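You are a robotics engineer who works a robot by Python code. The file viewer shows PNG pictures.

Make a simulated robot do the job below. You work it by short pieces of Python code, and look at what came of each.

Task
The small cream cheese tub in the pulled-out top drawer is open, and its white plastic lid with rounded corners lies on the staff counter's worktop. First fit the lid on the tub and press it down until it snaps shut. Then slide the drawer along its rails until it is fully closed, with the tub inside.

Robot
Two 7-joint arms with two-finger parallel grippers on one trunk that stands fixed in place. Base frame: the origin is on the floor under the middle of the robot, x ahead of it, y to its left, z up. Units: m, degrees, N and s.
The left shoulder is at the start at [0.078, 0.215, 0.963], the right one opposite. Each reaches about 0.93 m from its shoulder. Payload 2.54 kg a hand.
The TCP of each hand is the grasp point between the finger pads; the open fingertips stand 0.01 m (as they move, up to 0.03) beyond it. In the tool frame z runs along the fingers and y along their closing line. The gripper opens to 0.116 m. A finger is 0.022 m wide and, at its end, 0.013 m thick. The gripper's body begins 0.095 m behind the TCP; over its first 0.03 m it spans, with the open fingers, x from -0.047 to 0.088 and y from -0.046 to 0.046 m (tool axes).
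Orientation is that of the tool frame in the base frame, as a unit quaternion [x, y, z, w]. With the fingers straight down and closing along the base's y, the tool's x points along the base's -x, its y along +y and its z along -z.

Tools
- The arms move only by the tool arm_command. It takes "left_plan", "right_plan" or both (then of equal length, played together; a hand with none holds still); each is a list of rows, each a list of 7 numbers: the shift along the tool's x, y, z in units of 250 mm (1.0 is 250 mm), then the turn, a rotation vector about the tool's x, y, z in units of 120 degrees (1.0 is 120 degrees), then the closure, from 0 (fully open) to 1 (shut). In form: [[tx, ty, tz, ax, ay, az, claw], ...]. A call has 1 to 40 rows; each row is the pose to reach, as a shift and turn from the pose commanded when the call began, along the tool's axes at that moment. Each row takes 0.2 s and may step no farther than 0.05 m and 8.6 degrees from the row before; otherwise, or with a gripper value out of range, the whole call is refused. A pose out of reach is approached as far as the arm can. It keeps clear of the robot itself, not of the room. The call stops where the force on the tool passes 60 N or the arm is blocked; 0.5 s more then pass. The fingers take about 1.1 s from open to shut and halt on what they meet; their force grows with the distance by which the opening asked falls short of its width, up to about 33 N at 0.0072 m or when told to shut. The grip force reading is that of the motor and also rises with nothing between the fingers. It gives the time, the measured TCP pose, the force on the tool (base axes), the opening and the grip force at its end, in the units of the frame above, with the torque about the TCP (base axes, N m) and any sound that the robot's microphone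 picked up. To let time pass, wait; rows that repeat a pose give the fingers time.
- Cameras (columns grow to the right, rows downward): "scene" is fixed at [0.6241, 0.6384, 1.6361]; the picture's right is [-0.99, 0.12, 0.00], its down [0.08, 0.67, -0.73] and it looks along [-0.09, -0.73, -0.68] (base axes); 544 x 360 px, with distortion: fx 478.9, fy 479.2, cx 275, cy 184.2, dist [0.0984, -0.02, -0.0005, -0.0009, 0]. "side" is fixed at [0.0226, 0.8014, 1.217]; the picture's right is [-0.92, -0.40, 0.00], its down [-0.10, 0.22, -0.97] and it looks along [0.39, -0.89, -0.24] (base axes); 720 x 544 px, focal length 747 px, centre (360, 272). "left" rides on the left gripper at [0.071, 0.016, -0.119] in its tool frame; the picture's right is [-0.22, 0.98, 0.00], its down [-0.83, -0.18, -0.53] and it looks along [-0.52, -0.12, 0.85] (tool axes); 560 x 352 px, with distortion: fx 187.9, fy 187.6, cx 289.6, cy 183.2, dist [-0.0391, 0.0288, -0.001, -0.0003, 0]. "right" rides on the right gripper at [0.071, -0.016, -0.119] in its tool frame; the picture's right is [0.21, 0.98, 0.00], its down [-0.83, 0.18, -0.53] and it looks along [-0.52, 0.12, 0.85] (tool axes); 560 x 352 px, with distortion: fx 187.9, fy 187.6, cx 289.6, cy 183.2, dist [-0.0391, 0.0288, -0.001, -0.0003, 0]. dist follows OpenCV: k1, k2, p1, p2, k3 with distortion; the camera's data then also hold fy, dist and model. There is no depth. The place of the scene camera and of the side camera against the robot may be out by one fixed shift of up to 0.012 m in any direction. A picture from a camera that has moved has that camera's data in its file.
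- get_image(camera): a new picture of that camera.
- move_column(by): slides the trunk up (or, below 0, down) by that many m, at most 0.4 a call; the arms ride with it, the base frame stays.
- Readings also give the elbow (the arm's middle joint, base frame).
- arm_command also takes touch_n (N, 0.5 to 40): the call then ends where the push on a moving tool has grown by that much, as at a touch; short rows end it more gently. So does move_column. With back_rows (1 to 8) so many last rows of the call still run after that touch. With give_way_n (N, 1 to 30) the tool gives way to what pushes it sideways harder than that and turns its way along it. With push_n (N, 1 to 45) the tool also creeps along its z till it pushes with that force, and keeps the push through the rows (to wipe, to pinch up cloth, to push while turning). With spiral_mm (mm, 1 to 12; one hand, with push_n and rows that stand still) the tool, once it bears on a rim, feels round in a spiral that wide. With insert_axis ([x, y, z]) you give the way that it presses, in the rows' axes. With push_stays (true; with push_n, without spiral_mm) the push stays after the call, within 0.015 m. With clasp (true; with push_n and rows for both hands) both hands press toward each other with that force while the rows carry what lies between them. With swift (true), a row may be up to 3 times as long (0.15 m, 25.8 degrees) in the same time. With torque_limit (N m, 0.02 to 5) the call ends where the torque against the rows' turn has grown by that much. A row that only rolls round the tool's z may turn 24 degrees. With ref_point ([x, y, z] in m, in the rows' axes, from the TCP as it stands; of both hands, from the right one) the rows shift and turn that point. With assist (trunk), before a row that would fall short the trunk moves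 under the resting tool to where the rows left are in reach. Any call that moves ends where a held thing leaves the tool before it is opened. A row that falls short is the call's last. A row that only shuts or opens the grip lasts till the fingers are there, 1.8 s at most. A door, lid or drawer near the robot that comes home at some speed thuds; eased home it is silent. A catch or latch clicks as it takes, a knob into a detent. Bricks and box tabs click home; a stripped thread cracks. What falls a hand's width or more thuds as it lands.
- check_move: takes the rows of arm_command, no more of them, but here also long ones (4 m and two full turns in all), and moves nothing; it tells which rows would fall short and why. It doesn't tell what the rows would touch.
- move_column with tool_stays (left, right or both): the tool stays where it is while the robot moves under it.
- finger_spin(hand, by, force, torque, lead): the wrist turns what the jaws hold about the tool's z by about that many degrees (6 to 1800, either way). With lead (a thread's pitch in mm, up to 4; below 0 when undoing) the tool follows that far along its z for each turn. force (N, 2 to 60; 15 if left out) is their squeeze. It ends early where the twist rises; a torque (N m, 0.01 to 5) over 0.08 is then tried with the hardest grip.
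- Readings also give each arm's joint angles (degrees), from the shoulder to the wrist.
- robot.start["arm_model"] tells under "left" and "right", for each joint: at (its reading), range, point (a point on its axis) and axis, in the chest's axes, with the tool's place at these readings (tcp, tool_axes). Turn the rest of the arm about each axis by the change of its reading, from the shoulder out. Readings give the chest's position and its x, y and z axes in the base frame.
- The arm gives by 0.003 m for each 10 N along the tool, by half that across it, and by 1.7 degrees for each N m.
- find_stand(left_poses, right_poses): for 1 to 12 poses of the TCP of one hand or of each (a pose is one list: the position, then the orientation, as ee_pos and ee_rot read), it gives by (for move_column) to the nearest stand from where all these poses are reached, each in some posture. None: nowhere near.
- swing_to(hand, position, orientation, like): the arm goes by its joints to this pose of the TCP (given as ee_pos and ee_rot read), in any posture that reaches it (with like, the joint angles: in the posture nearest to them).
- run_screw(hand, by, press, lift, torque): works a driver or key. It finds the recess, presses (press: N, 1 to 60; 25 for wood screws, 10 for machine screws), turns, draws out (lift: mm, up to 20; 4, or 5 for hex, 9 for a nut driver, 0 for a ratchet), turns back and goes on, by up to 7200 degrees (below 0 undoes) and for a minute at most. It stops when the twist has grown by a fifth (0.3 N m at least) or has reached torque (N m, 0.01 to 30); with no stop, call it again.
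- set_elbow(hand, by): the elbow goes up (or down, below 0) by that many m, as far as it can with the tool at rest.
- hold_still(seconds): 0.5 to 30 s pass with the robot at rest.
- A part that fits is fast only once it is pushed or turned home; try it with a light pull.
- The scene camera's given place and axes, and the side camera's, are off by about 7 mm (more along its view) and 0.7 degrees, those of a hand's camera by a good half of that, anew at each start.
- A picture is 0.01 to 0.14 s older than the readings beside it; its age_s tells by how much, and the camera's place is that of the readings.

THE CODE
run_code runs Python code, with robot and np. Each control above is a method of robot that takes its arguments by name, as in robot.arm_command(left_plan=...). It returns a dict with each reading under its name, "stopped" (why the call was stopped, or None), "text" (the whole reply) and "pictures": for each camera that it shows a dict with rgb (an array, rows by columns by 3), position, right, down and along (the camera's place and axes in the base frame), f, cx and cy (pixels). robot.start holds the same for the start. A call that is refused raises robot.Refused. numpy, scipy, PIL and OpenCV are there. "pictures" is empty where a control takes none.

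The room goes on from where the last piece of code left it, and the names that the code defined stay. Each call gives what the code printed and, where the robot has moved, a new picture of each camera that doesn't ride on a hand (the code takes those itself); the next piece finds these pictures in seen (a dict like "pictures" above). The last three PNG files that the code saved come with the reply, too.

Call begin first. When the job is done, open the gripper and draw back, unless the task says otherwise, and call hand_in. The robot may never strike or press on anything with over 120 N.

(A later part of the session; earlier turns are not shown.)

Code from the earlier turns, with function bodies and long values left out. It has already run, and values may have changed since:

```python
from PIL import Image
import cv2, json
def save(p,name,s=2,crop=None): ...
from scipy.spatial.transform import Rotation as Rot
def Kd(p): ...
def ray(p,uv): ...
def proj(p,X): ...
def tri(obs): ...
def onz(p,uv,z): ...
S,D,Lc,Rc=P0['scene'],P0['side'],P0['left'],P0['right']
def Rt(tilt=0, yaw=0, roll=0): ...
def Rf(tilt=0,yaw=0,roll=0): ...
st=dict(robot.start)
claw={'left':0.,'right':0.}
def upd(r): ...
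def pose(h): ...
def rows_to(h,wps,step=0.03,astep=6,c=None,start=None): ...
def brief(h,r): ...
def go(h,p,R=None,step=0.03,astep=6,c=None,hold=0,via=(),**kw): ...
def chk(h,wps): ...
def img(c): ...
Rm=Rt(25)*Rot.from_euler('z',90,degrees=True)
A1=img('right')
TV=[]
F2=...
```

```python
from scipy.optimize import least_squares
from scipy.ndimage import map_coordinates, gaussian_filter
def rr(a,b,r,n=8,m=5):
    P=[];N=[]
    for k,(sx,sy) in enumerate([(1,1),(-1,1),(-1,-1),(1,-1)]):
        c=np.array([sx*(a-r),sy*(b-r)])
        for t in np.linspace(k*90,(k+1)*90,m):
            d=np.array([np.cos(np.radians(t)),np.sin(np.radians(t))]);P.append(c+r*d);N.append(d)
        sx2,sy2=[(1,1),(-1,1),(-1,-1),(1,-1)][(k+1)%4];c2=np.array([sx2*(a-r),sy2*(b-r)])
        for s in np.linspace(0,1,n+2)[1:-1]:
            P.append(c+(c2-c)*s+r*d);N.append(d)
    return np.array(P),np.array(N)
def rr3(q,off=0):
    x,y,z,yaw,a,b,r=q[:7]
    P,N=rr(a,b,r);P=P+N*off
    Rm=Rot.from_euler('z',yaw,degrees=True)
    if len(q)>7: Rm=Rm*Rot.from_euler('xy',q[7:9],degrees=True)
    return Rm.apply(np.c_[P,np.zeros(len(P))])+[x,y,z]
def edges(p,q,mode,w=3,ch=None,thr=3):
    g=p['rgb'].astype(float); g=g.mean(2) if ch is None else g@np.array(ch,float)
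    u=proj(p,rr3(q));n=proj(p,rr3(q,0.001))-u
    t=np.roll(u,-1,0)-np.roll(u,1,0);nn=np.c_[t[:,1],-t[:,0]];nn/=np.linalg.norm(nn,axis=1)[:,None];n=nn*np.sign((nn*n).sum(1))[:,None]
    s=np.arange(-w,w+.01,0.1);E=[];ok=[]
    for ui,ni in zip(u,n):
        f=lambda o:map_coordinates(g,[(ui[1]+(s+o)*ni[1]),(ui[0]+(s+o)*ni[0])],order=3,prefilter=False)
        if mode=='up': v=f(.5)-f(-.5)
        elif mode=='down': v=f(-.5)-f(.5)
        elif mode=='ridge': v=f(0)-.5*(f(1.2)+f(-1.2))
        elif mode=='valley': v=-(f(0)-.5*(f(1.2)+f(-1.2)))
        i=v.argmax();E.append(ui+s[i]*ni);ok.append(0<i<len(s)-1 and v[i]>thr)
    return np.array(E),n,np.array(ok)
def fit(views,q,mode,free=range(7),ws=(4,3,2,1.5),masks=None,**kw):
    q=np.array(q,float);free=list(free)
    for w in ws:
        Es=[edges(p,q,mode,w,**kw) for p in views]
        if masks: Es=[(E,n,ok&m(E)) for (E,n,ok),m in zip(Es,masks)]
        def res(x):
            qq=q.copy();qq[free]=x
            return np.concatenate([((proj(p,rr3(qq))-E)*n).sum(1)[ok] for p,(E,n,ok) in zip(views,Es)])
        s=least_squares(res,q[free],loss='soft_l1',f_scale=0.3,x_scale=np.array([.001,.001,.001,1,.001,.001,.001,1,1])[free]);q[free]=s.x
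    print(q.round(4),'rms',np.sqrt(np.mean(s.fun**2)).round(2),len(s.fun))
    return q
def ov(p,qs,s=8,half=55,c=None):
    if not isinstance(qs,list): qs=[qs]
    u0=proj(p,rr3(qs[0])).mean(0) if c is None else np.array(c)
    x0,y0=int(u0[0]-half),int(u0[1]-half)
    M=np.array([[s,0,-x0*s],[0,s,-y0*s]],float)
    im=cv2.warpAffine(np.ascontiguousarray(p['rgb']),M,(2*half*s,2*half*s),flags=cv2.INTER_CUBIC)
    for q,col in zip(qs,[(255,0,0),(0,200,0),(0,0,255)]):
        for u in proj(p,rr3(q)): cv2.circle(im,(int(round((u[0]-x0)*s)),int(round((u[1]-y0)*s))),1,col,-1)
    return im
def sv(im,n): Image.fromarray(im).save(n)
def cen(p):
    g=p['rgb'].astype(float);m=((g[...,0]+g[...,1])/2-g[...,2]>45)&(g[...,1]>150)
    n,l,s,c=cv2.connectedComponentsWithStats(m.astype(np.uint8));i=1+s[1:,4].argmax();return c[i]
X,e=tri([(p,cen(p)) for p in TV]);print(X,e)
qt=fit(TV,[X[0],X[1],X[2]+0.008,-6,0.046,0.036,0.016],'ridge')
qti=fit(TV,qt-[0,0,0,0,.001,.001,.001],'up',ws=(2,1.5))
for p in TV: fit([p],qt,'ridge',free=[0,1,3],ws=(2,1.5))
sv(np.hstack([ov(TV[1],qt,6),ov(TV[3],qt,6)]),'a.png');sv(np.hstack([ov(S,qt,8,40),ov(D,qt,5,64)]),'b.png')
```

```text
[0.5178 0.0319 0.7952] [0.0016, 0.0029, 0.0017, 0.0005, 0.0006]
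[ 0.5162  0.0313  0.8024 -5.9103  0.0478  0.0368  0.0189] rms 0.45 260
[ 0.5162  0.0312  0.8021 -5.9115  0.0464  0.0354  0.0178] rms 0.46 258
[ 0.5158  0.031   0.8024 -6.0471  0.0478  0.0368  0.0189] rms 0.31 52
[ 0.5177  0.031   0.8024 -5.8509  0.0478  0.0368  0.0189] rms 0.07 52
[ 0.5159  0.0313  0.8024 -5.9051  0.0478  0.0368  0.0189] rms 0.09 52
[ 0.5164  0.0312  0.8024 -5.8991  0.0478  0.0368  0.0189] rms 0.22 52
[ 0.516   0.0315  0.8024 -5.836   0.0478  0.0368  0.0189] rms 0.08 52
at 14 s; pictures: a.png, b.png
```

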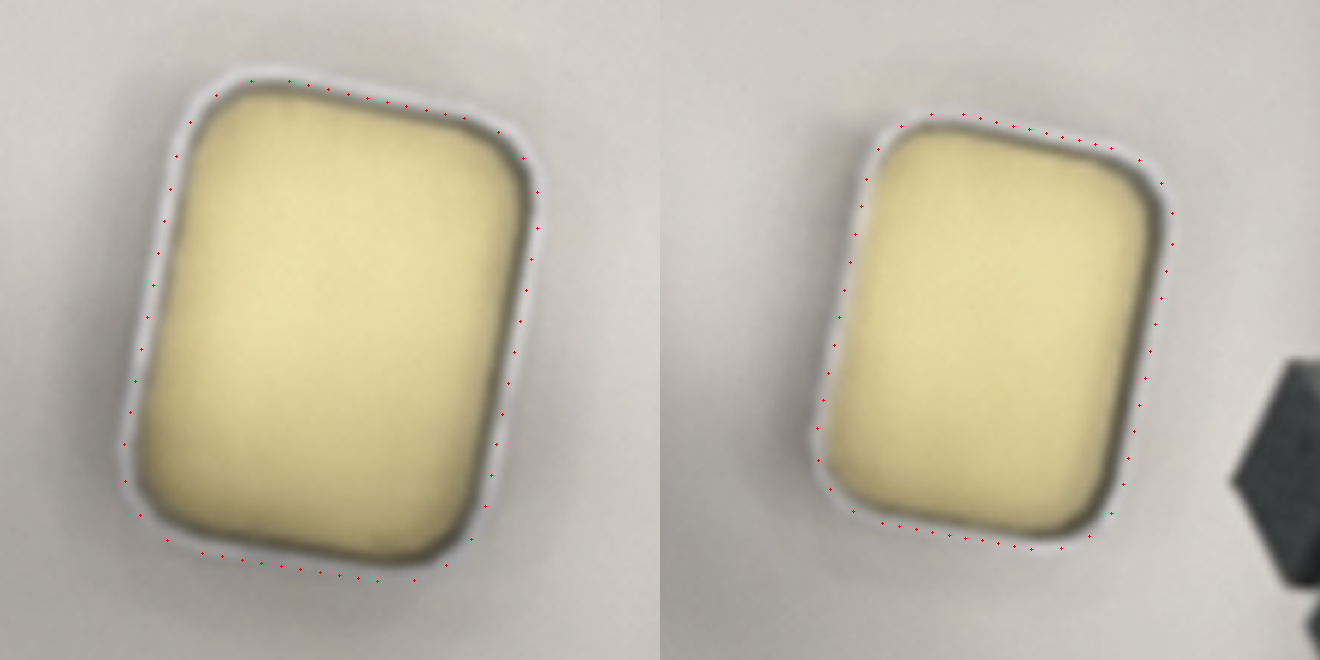

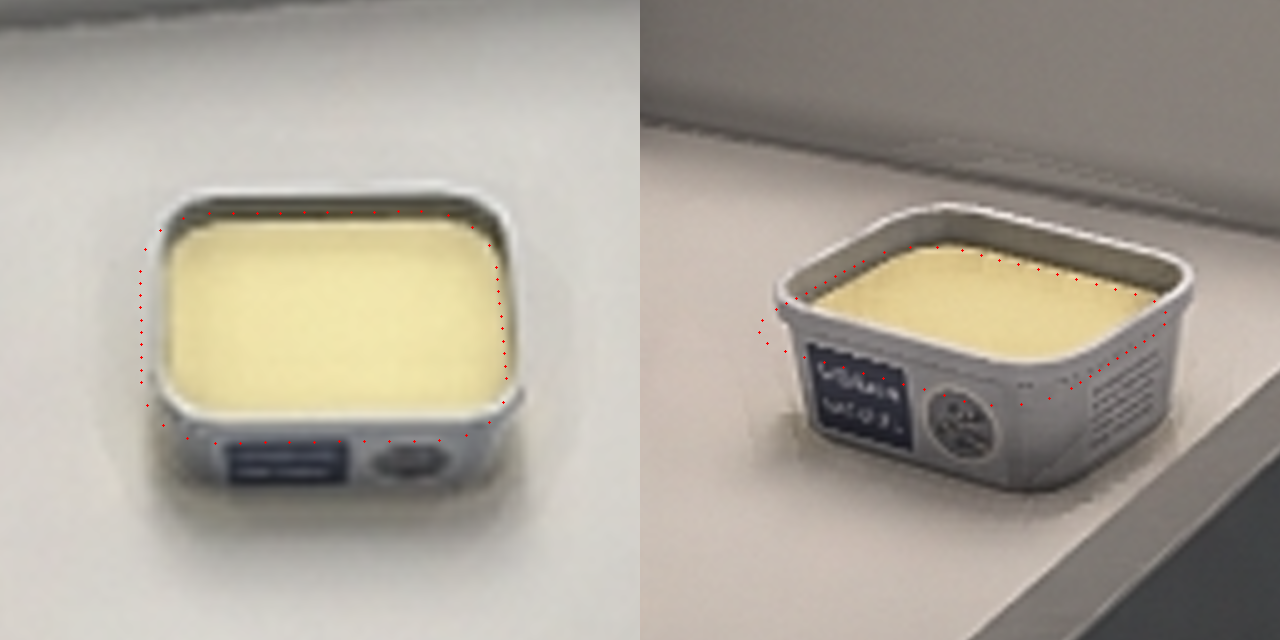

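```python
go('right',[0.516,0.031,0.87],Rf(30,-5.9),hold=2); robot.hold_still(seconds=0.5); TV.append(img('right'))
go('right',[0.516,0.031,0.835],Rf(30,-5.9),step=0.015,hold=2,touch_n=5); upd(robot.hold_still(seconds=0.5)); TV.append(img('right')); brief('right',st)
F3={'scene':img('scene'),'side':img('side'),'pose':pose('right')}
for p in TV[-2:]: fit([p],qt,'ridge',free=[0,1,3],ws=(4,3,2,1.5));fit([p],qt,'ridge',free=[0,1,2,3],ws=(4,3,2,1.5))
qt=fit([TV[i] for i in (0,2,3,4,5,6)],qt,'ridge')
sv(ov(TV[-1],qt,6,70),'a.png');save(F3['side'],'d.png',3,(120,200,440,500))
go('right',[0.56,0.0,0.98],Rf(30,-4))
```

```text
right t 15.4 stop: None pos [0.5182 0.0317 0.872 ] z [ 0.491 -0.053 -0.869] y [-0.106 -0.994  0.001] F [0.3, 0.5, 0.0] T [0.02, 0.0, -0.02] w 0.1161 ff 0.1 q [142.5, 6.8, -122.8, 109.7, -75.2, 58.6, 96.7] chest [0.0481, -0.0005, 0.9628]
   > right joints allow a turn about the tool's z of: [100.0, -270.0]
right t 17.9 stop: None pos [0.5141 0.0314 0.8326] z [ 0.5   -0.053 -0.864] y [-0.104 -0.995  0.001] F [0.8, 0.8, -0.3] T [-0.02, -0.03, -0.01] w 0.1161 ff 0.1 q [140.3, 4.6, -125.5, 112.3, -80.7, 55.1, 103.1] chest [0.048, -0.0005, 0.9628]
   > right joints allow a turn about the tool's z of: [70.0, -270.0]
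right t 18.4 stop: None pos [0.5142 0.0315 0.8329] z [ 0.5   -0.053 -0.864] y [-0.104 -0.995  0.001] F [-0.4, -0.1, -1.1] T [0.02, 0.02, 0.01] w 0.1161 ff 0.1 q [140.3, 4.6, -125.5, 112.3, -80.6, 55.1, 103.0] chest [0.048, -0.0005, 0.9628]
[ 0.5153  0.0297  0.8024 -6.024   0.0478  0.0368  0.0189] rms 0.1 52
[ 0.5152  0.0297  0.8021 -6.0438  0.0478  0.0368  0.0189] rms 0.08 52
[ 0.5159  0.0293  0.8024 -5.8473  0.0478  0.0368  0.0189] rms 0.24 52
[ 0.5159  0.0293  0.8017 -5.8384  0.0478  0.0368  0.0189] rms 0.11 52
[ 0.5159  0.0309  0.8035 -5.9295  0.0475  0.037   0.019 ] rms 0.53 299
right t 20.0 stop: None pos [ 5.616e-01 -9.000e-04  9.808e-01] z [ 0.498 -0.028 -0.867] y [-0.063 -0.998 -0.004] F [-0.3, 0.3, -0.7] T [-0.02, 0.0, 0.01] w 0.1161 ff 0.0 q [144.8, 15.2, -118.6, 98.4, -67.9, 68.4, 75.8] chest [0.0462, -0.0002, 0.9627]
   > right joints allow a turn about the tool's z of: [120.0, -250.0]
at 20 s; pictures: scene, side, a.png, d.png
```

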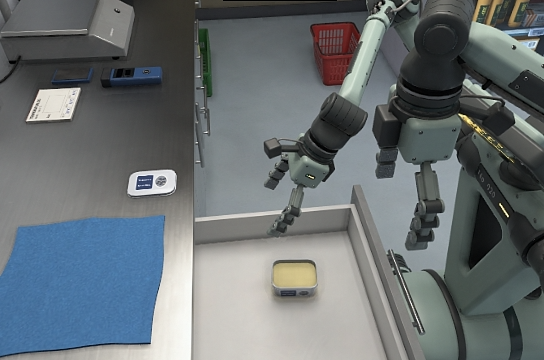

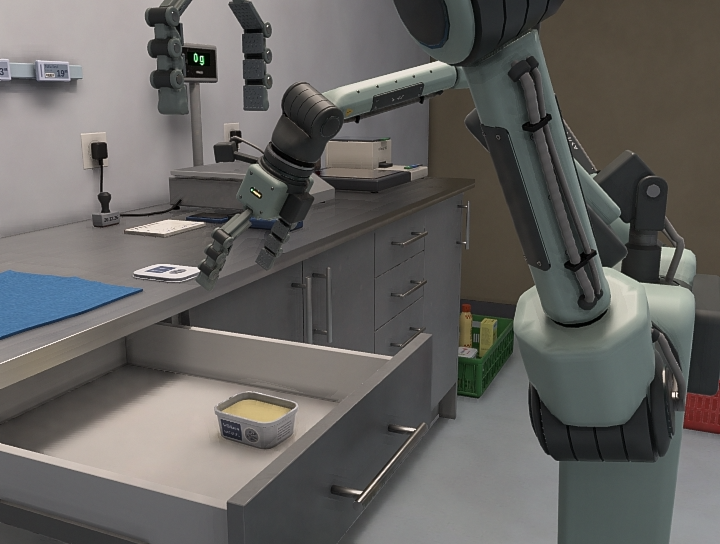

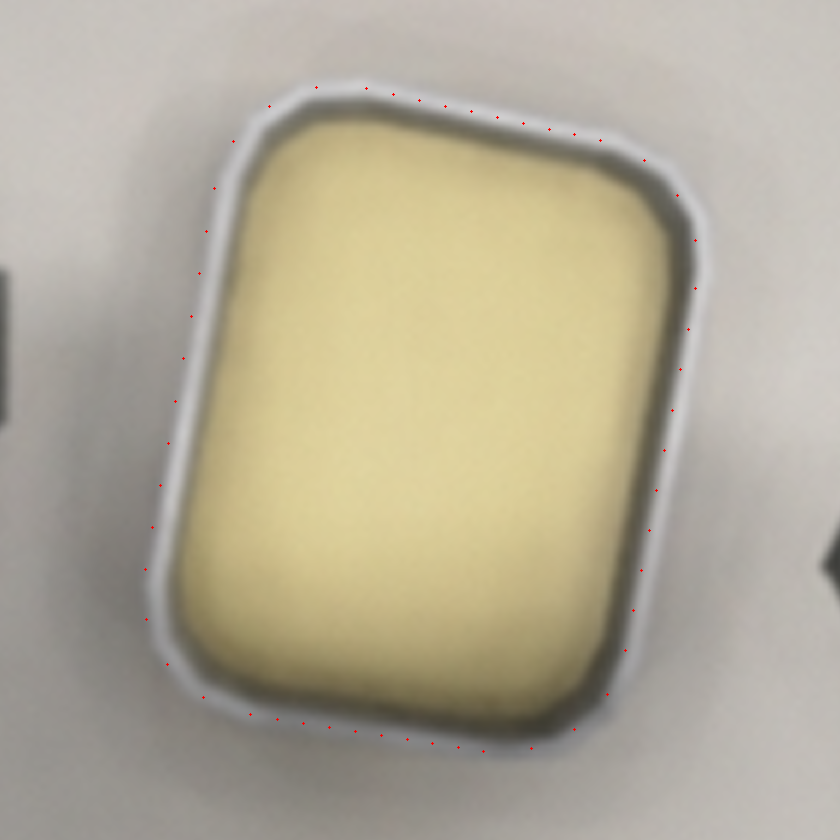

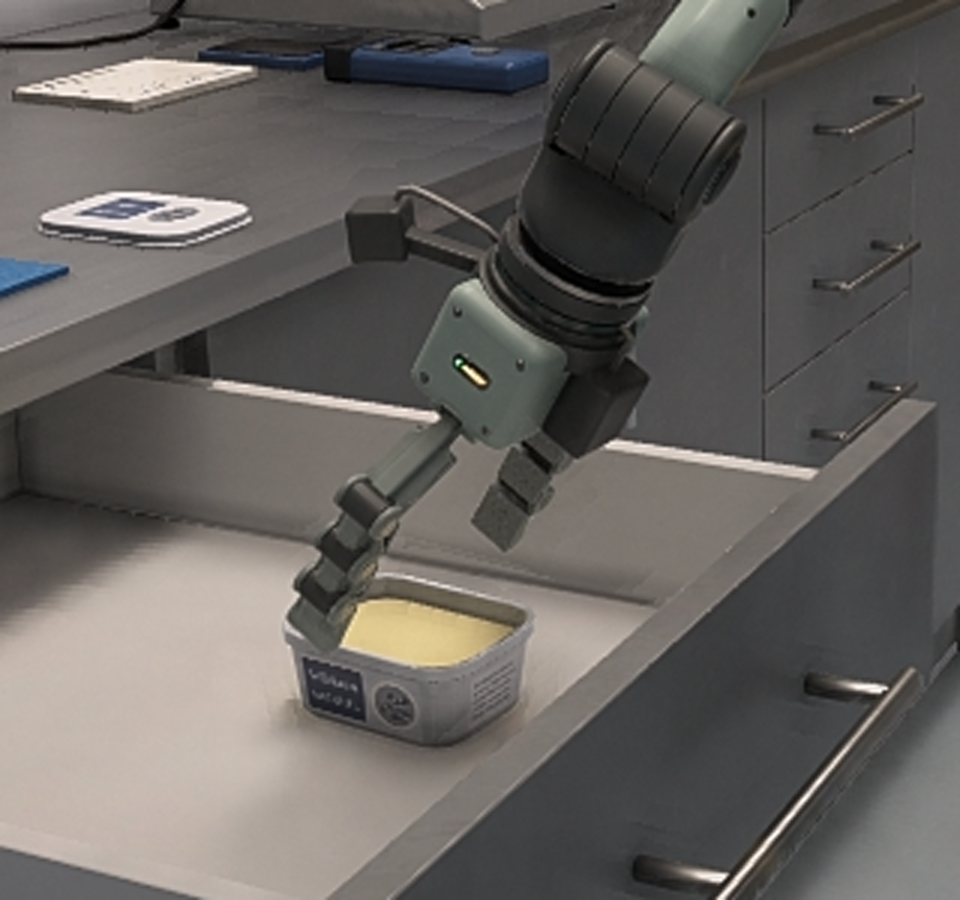

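```python
LV=[]
go('right',[0.65,-0.12,1.03],Rf(30,-2))
for p in ([0.73,-0.165,1.02],[0.76,-0.125,1.0],[0.76,-0.205,1.0],[0.785,-0.165,0.975]):
    go('right',p,Rf(30,-2),hold=1); upd(robot.hold_still(seconds=0.5)); LV.append(img('right'))
save(np.vstack([np.hstack([LV[0]['rgb'],LV[1]['rgb']]),np.hstack([LV[2]['rgb'],LV[3]['rgb']])]),'r2.png',1.3)
save(LV[3],'a.png',6,(200,80,380,250))
```

```text
right t 21.7 stop: None pos [ 0.6505 -0.1213  1.0309] z [ 0.502 -0.019 -0.865] y [-0.032 -0.999  0.004] F [-0.9, 0.7, -0.1] T [-0.01, 0.02, -0.01] w 0.1161 ff 0.1 q [141.3, 26.0, -121.1, 84.4, -68.6, 72.6, 51.3] chest [0.0479, -0.0012, 0.9634]
   > right joints allow a turn about the tool's z of: [130.0, -220.0]
right t 23.1 stop: None pos [ 0.7285 -0.1623  1.0212] z [ 0.498 -0.024 -0.867] y [-0.042 -0.999  0.003] F [-0.8, 0.7, 0.0] T [-0.01, -0.04, 0.02] w 0.1161 ff 0.1 q [133.1, 23.3, -122.2, 67.6, -68.6, 71.6, 39.3] chest [0.0478, -0.0012, 0.9638]
   > right joints allow a turn about the tool's z of: [140.0, -210.0]
right t 24.5 stop: None pos [ 0.761  -0.1274  0.9989] z [ 0.493 -0.018 -0.87 ] y [-0.033 -0.999  0.002] F [0.6, 0.1, -0.1] T [0.03, 0.05, -0.01] w 0.1161 ff 0.0 q [127.4, 16.3, -121.0, 58.2, -68.1, 70.9, 37.7] chest [0.0478, -0.0014, 0.9638]
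   > right joints allow a turn about the tool's z of: [140.0, -210.0]
right t 26.2 stop: None pos [ 0.7607 -0.2017  1.0014] z [ 0.502 -0.011 -0.865] y [-0.033 -0.999 -0.007] F [-0.1, -0.8, -0.2] T [0.04, -0.02, -0.03] w 0.1161 ff 0.1 q [128.9, 24.8, -122.7, 61.8, -68.8, 69.4, 32.6] chest [0.0489, -0.0008, 0.9631]
   > right joints allow a turn about the tool's z of: [140.0, -200.0]
right t 27.6 stop: None pos [ 0.7838 -0.1657  0.9728] z [ 0.5   -0.022 -0.866] y [-0.035 -0.999  0.005] F [-0.7, -0.2, -0.3] T [-0.01, 0.01, -0.01] w 0.1161 ff 0.1 q [124.2, 18.8, -122.2, 56.0, -69.2, 67.9, 33.6] chest [0.0487, -0.0007, 0.9631]
   > right joints allow a turn about the tool's z of: [140.0, -200.0]
at 28 s; pictures: scene, side, r2.png, a.png
```

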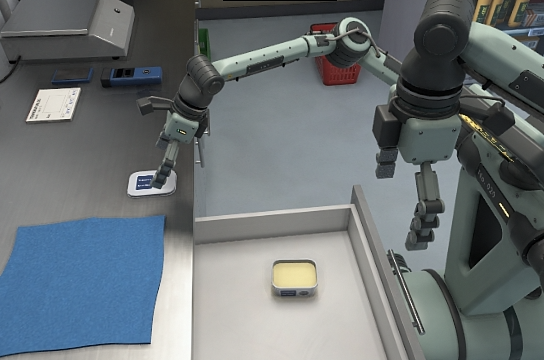

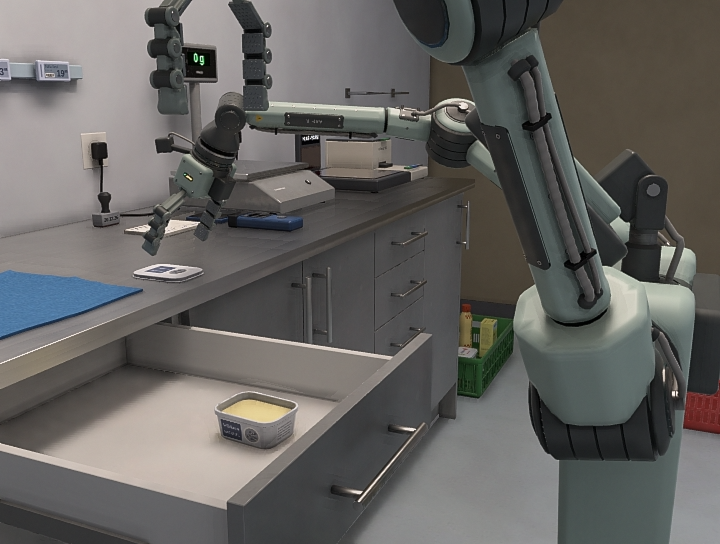

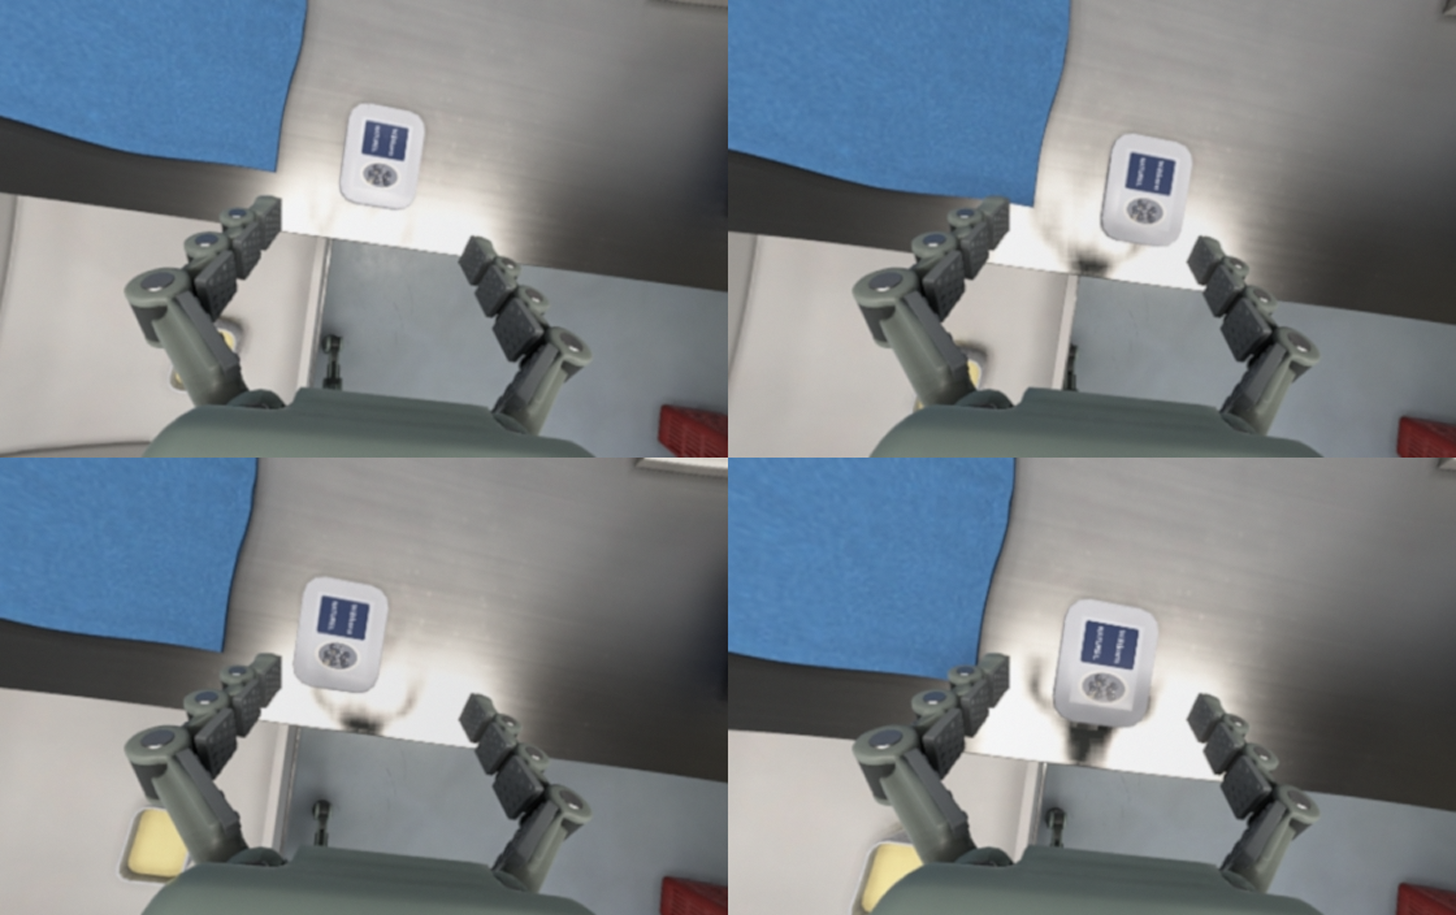

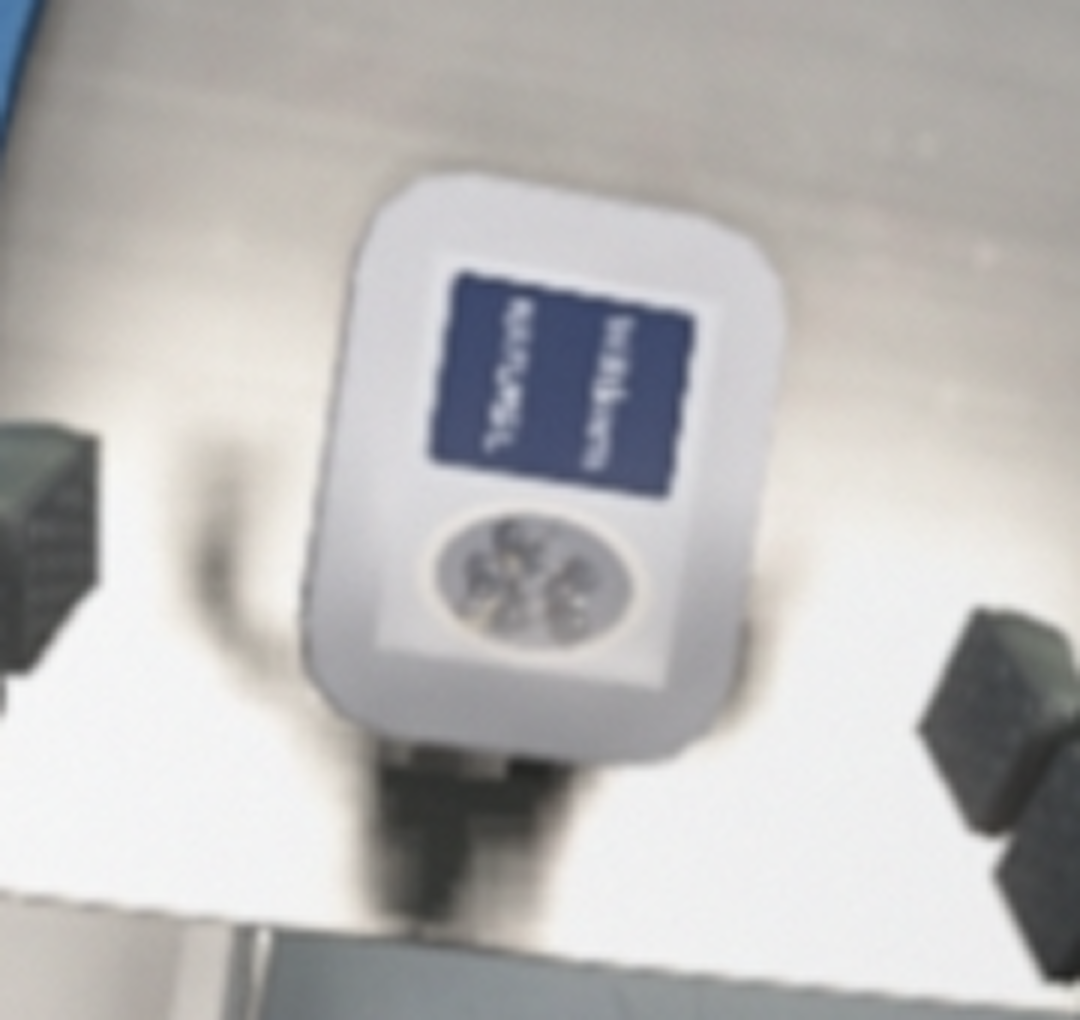

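```python
def bluec(p,roi=(200,40,400,260)):
    g=p['rgb'].astype(float);m=((g[...,2]-g[...,0]>18)&(g[...,1]-g[...,0]<25)&(g[...,2]<150))
    mm=np.zeros_like(m);mm[roi[1]:roi[3],roi[0]:roi[2]]=1;m=(m&mm).astype(np.uint8)
    m=cv2.morphologyEx(m,cv2.MORPH_CLOSE,np.ones((3,3),np.uint8));m=cv2.morphologyEx(m,cv2.MORPH_OPEN,np.ones((3,3),np.uint8))
    cs,_=cv2.findContours(m,cv2.RETR_EXTERNAL,cv2.CHAIN_APPROX_NONE);c=max(cs,key=cv2.contourArea);return np.array(cv2.minAreaRect(c)[0])
X,e=tri([(p,bluec(p)) for p in LV]);print(X,e)
qb=fit(LV,[X[0],X[1],X[2],0,0.017,0.021,0.001],'up',free=range(6),thr=15)
for p in LV: fit([p],qb,'up',free=[0,1,3],thr=15)
ql=fit(LV,[qb[0]-0.014,qb[1],qb[2],qb[3],0.051,0.040,0.02],'down',free=[0,1,3,4,5,6],ch=[-1,0,1],thr=1.5)
sv(np.hstack([ov(LV[3],[ql,qb],6,60),ov(LV[0],[ql,qb],6,60)]),'a.png');sv(np.hstack([ov(S,[ql,qb],8,40),ov(D,[ql,qb],5,64)]),'b.png')
```

```text
[ 0.8219 -0.1701  0.912 ] [0.0012, 0.0006, 0.0004, 0.0005]
[ 0.8217 -0.1701  0.912   0.1473  0.0166  0.0218  0.001 ] rms 0.48 205
[ 0.8225 -0.1714  0.912   0.1127  0.0166  0.0218  0.001 ] rms 0.22 52
[ 0.8214 -0.1699  0.912   0.0087  0.0166  0.0218  0.001 ] rms 0.21 52
[ 0.8214 -0.17    0.912  -0.0073  0.0166  0.0218  0.001 ] rms 0.22 52
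[ 0.8219 -0.17    0.912   0.1485  0.0166  0.0218  0.001 ] rms 0.25 52
[ 0.8059 -0.1702  0.912   0.3926  0.0503  0.0392  0.0201] rms 0.61 176
at 28 s; pictures: a.png, b.png
```

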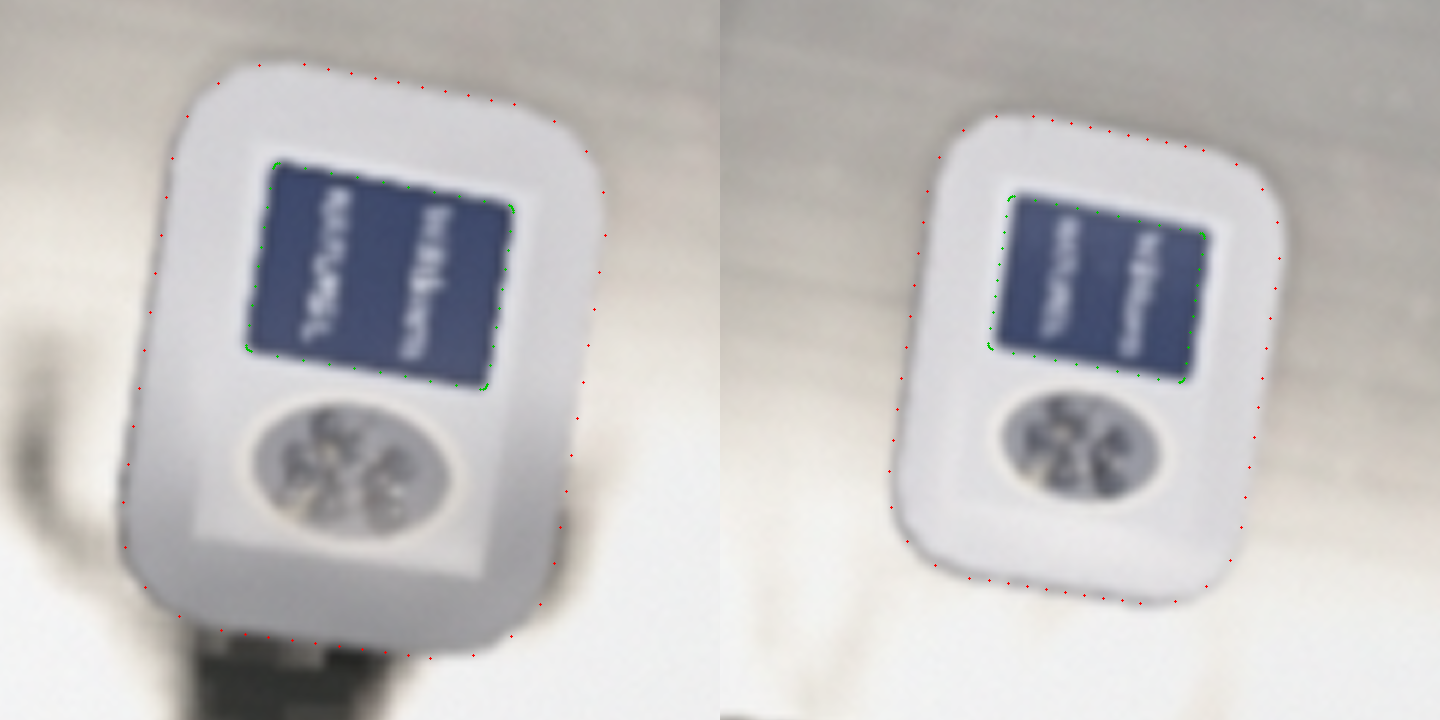

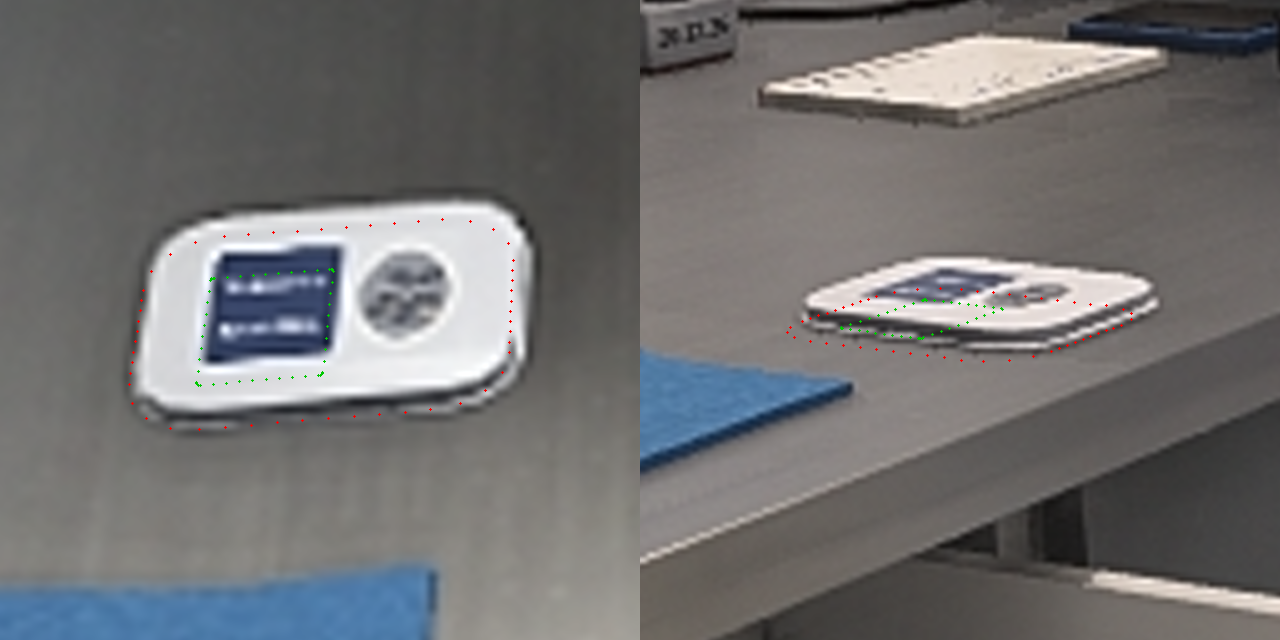

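```python
def grip(h,c,n=2):
    claw[h]=c
    r=upd(robot.arm_command(**{h+'_plan':[[0,0,0,0,0,0,c]]*n})); brief(h,r); return r
go('right',[0.735,-0.17,0.97],Rf(30,0.1),hold=1)
grip('right',1-0.078/0.116)
G1=img('right');save(G1,'a.png',5,(170,100,410,280))
save(img('side'),'d.png',6,(120,150,300,310))
```

```text
right t 29.0 stop: None pos [ 0.7331 -0.1702  0.9712] z [ 0.499  0.005 -0.867] y [-0.    -1.    -0.006] F [0.2, -0.9, 0.8] T [0.03, 0.02, -0.01] w 0.1161 ff 0.0 q [129.8, 26.6, -122.9, 72.8, -71.5, 66.0, 39.7] chest [0.0488, -0.0007, 0.9631]
   > right joints allow a turn about the tool's z of: [140.0, -210.0]
right t 30.2 stop: None pos [ 0.7331 -0.17    0.9714] z [ 0.499  0.008 -0.867] y [ 0.002 -1.    -0.008] F [0.5, -1.0, 0.0] T [0.04, -0.01, 0.01] w 0.0778 ff 0.0 q [129.8, 26.6, -122.9, 72.8, -71.5, 66.0, 39.7] chest [0.0488, -0.0006, 0.9631]
   > right joints allow a turn about the tool's z of: [140.0, -210.0]
at 30 s; pictures: scene, side, a.png, d.png
```

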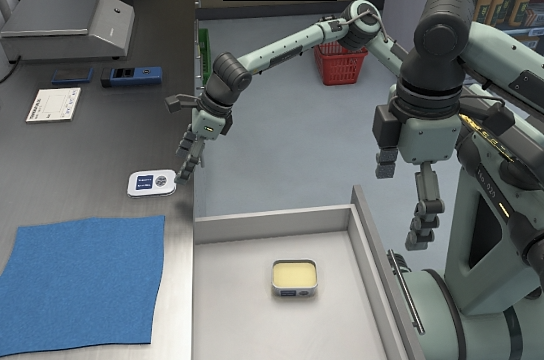

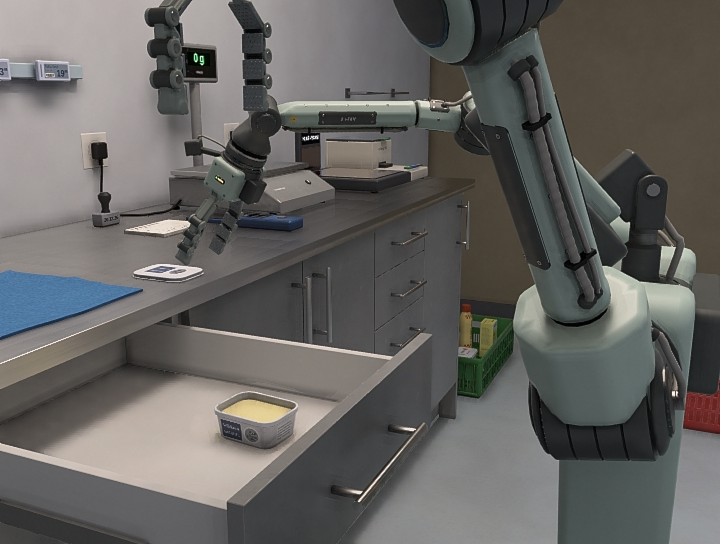

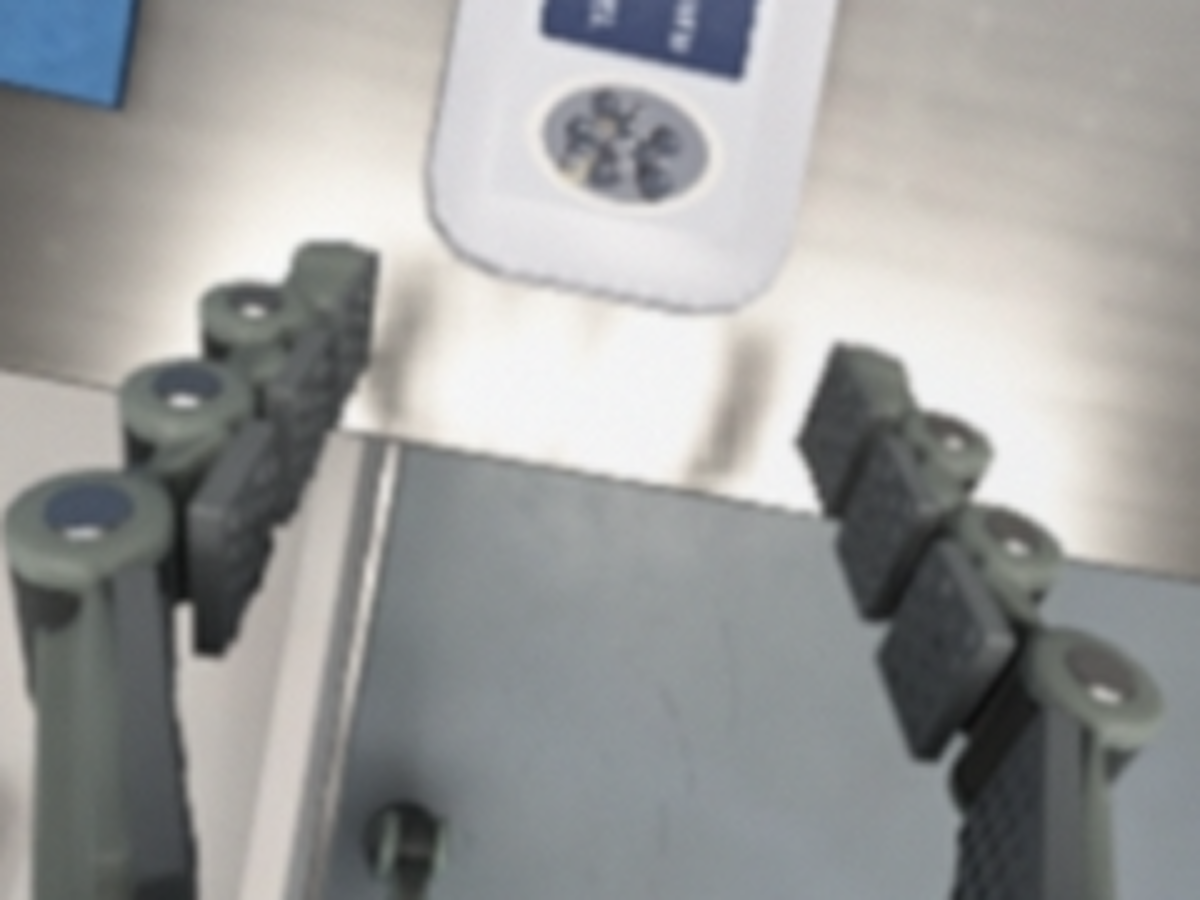

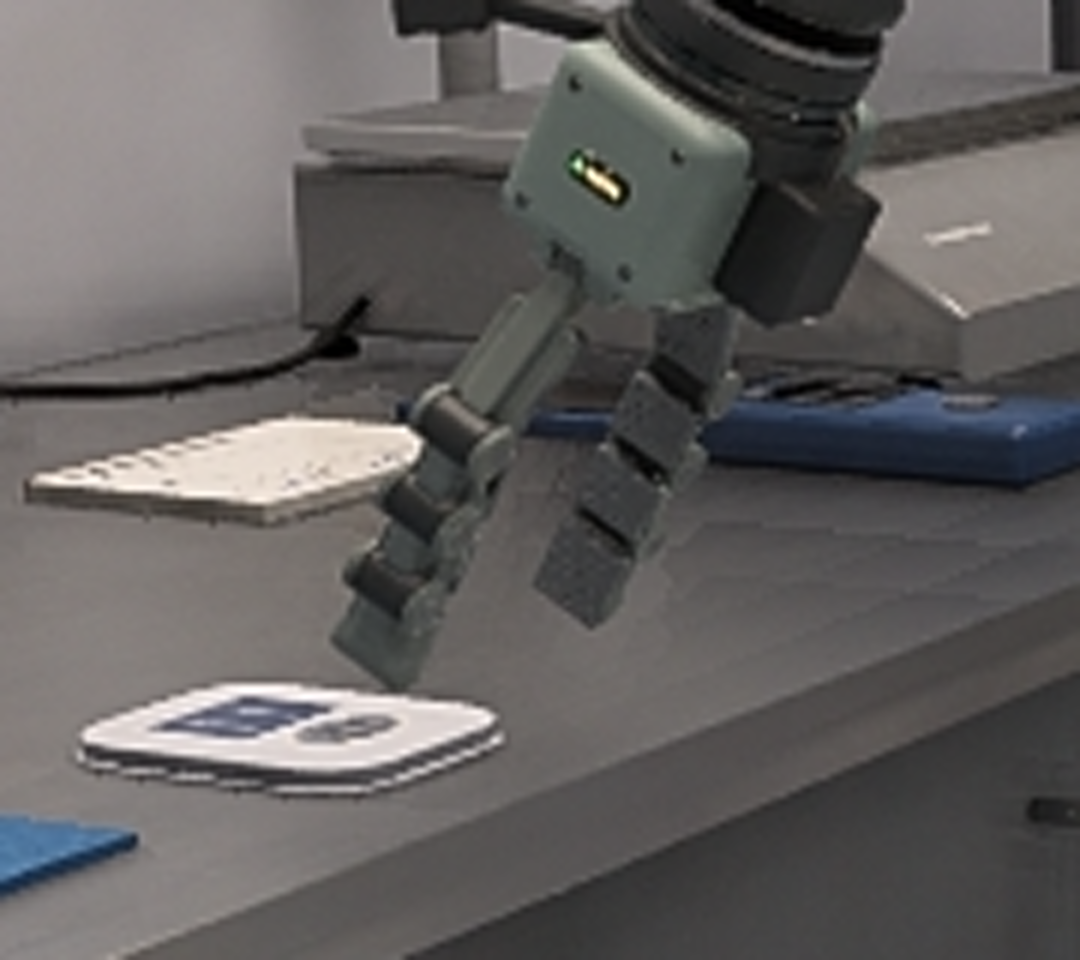

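```python
pT,RT=pose('right')
def tool_ray(p,uv,pT,RT):
    o,v=ray(p,uv);return RT.inv().apply(o-pT),RT.inv().apply(v)
for uv,y in [((838,344),.039),((797,440),.039),((378,254),-.039),((368,360),-.039)]:
    o,v=tool_ray(G1,((uv[0]+.5)/5-.5+170,(uv[1]+.5)/5-.5+100),pT,RT);print((o+v*(y-o[1])/v[1]).round(4))
go('right',[0.733,-0.17,0.945],Rf(30,0.1),step=0.015,hold=1)
r=go('right',[0.733,-0.17,0.915],Rf(30,0.1),step=0.002,touch_n=3)
upd(robot.hold_still(seconds=0.5));brief('right',st)
G2=img('right');save(G2,'a.png',5,(170,80,410,260))
save(img('side'),'d.png',6,(120,170,300,330))
```

```text
[0.0082 0.039  0.0208]
[-0.0123  0.039   0.022 ]
[ 0.0039 -0.039   0.0294]
[-0.0173 -0.039   0.0302]
right t 31.1 stop: None pos [ 0.7337 -0.1702  0.9446] z [ 0.497 -0.004 -0.868] y [-0.001 -1.     0.004] F [-0.2, 0.5, -0.3] T [0.02, -0.03, 0.03] w 0.0778 ff 0.0 q [128.6, 27.3, -123.9, 75.3, -73.5, 63.8, 41.7] chest [0.0488, -0.0005, 0.9631]
   > right joints allow a turn about the tool's z of: [130.0, -210.0]
right t 32.8 stop: stopped in row 6 (right hand): the force on the tool changed by as much as was asked; the commanded pose now lies on the row's line, as far along as the tool got pos [ 0.7348 -0.1719  0.9367] z [ 0.506  0.001 -0.863] y [ 0.002 -1.     0.001] F [-0.2, -1.3, 0.5] T [0.03, 0.07, -0.01] w 0.0778 ff 0.3 q [129.1, 27.2, -125.8, 76.4, -73.2, 61.8, 42.4] chest [0.0488, -0.0001, 0.965]
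   > right joints allow a turn about the tool's z of: [130.0, -210.0]
   > stopped in row 6 (right hand): the force on the tool changed by as much as was asked; the commanded pose now lies on the row's line, as far along as the tool got
right t 33.3 stop: None pos [ 0.7348 -0.1719  0.9367] z [ 0.506 -0.001 -0.863] y [ 0.001 -1.     0.002] F [-0.2, 0.5, 0.9] T [0.01, 0.01, 0.0] w 0.0778 ff 0.2 q [129.1, 27.2, -125.8, 76.4, -73.2, 61.8, 42.4] chest [0.0488, -0.0001, 0.965]
at 33 s; pictures: scene, side, a.png, d.png
```

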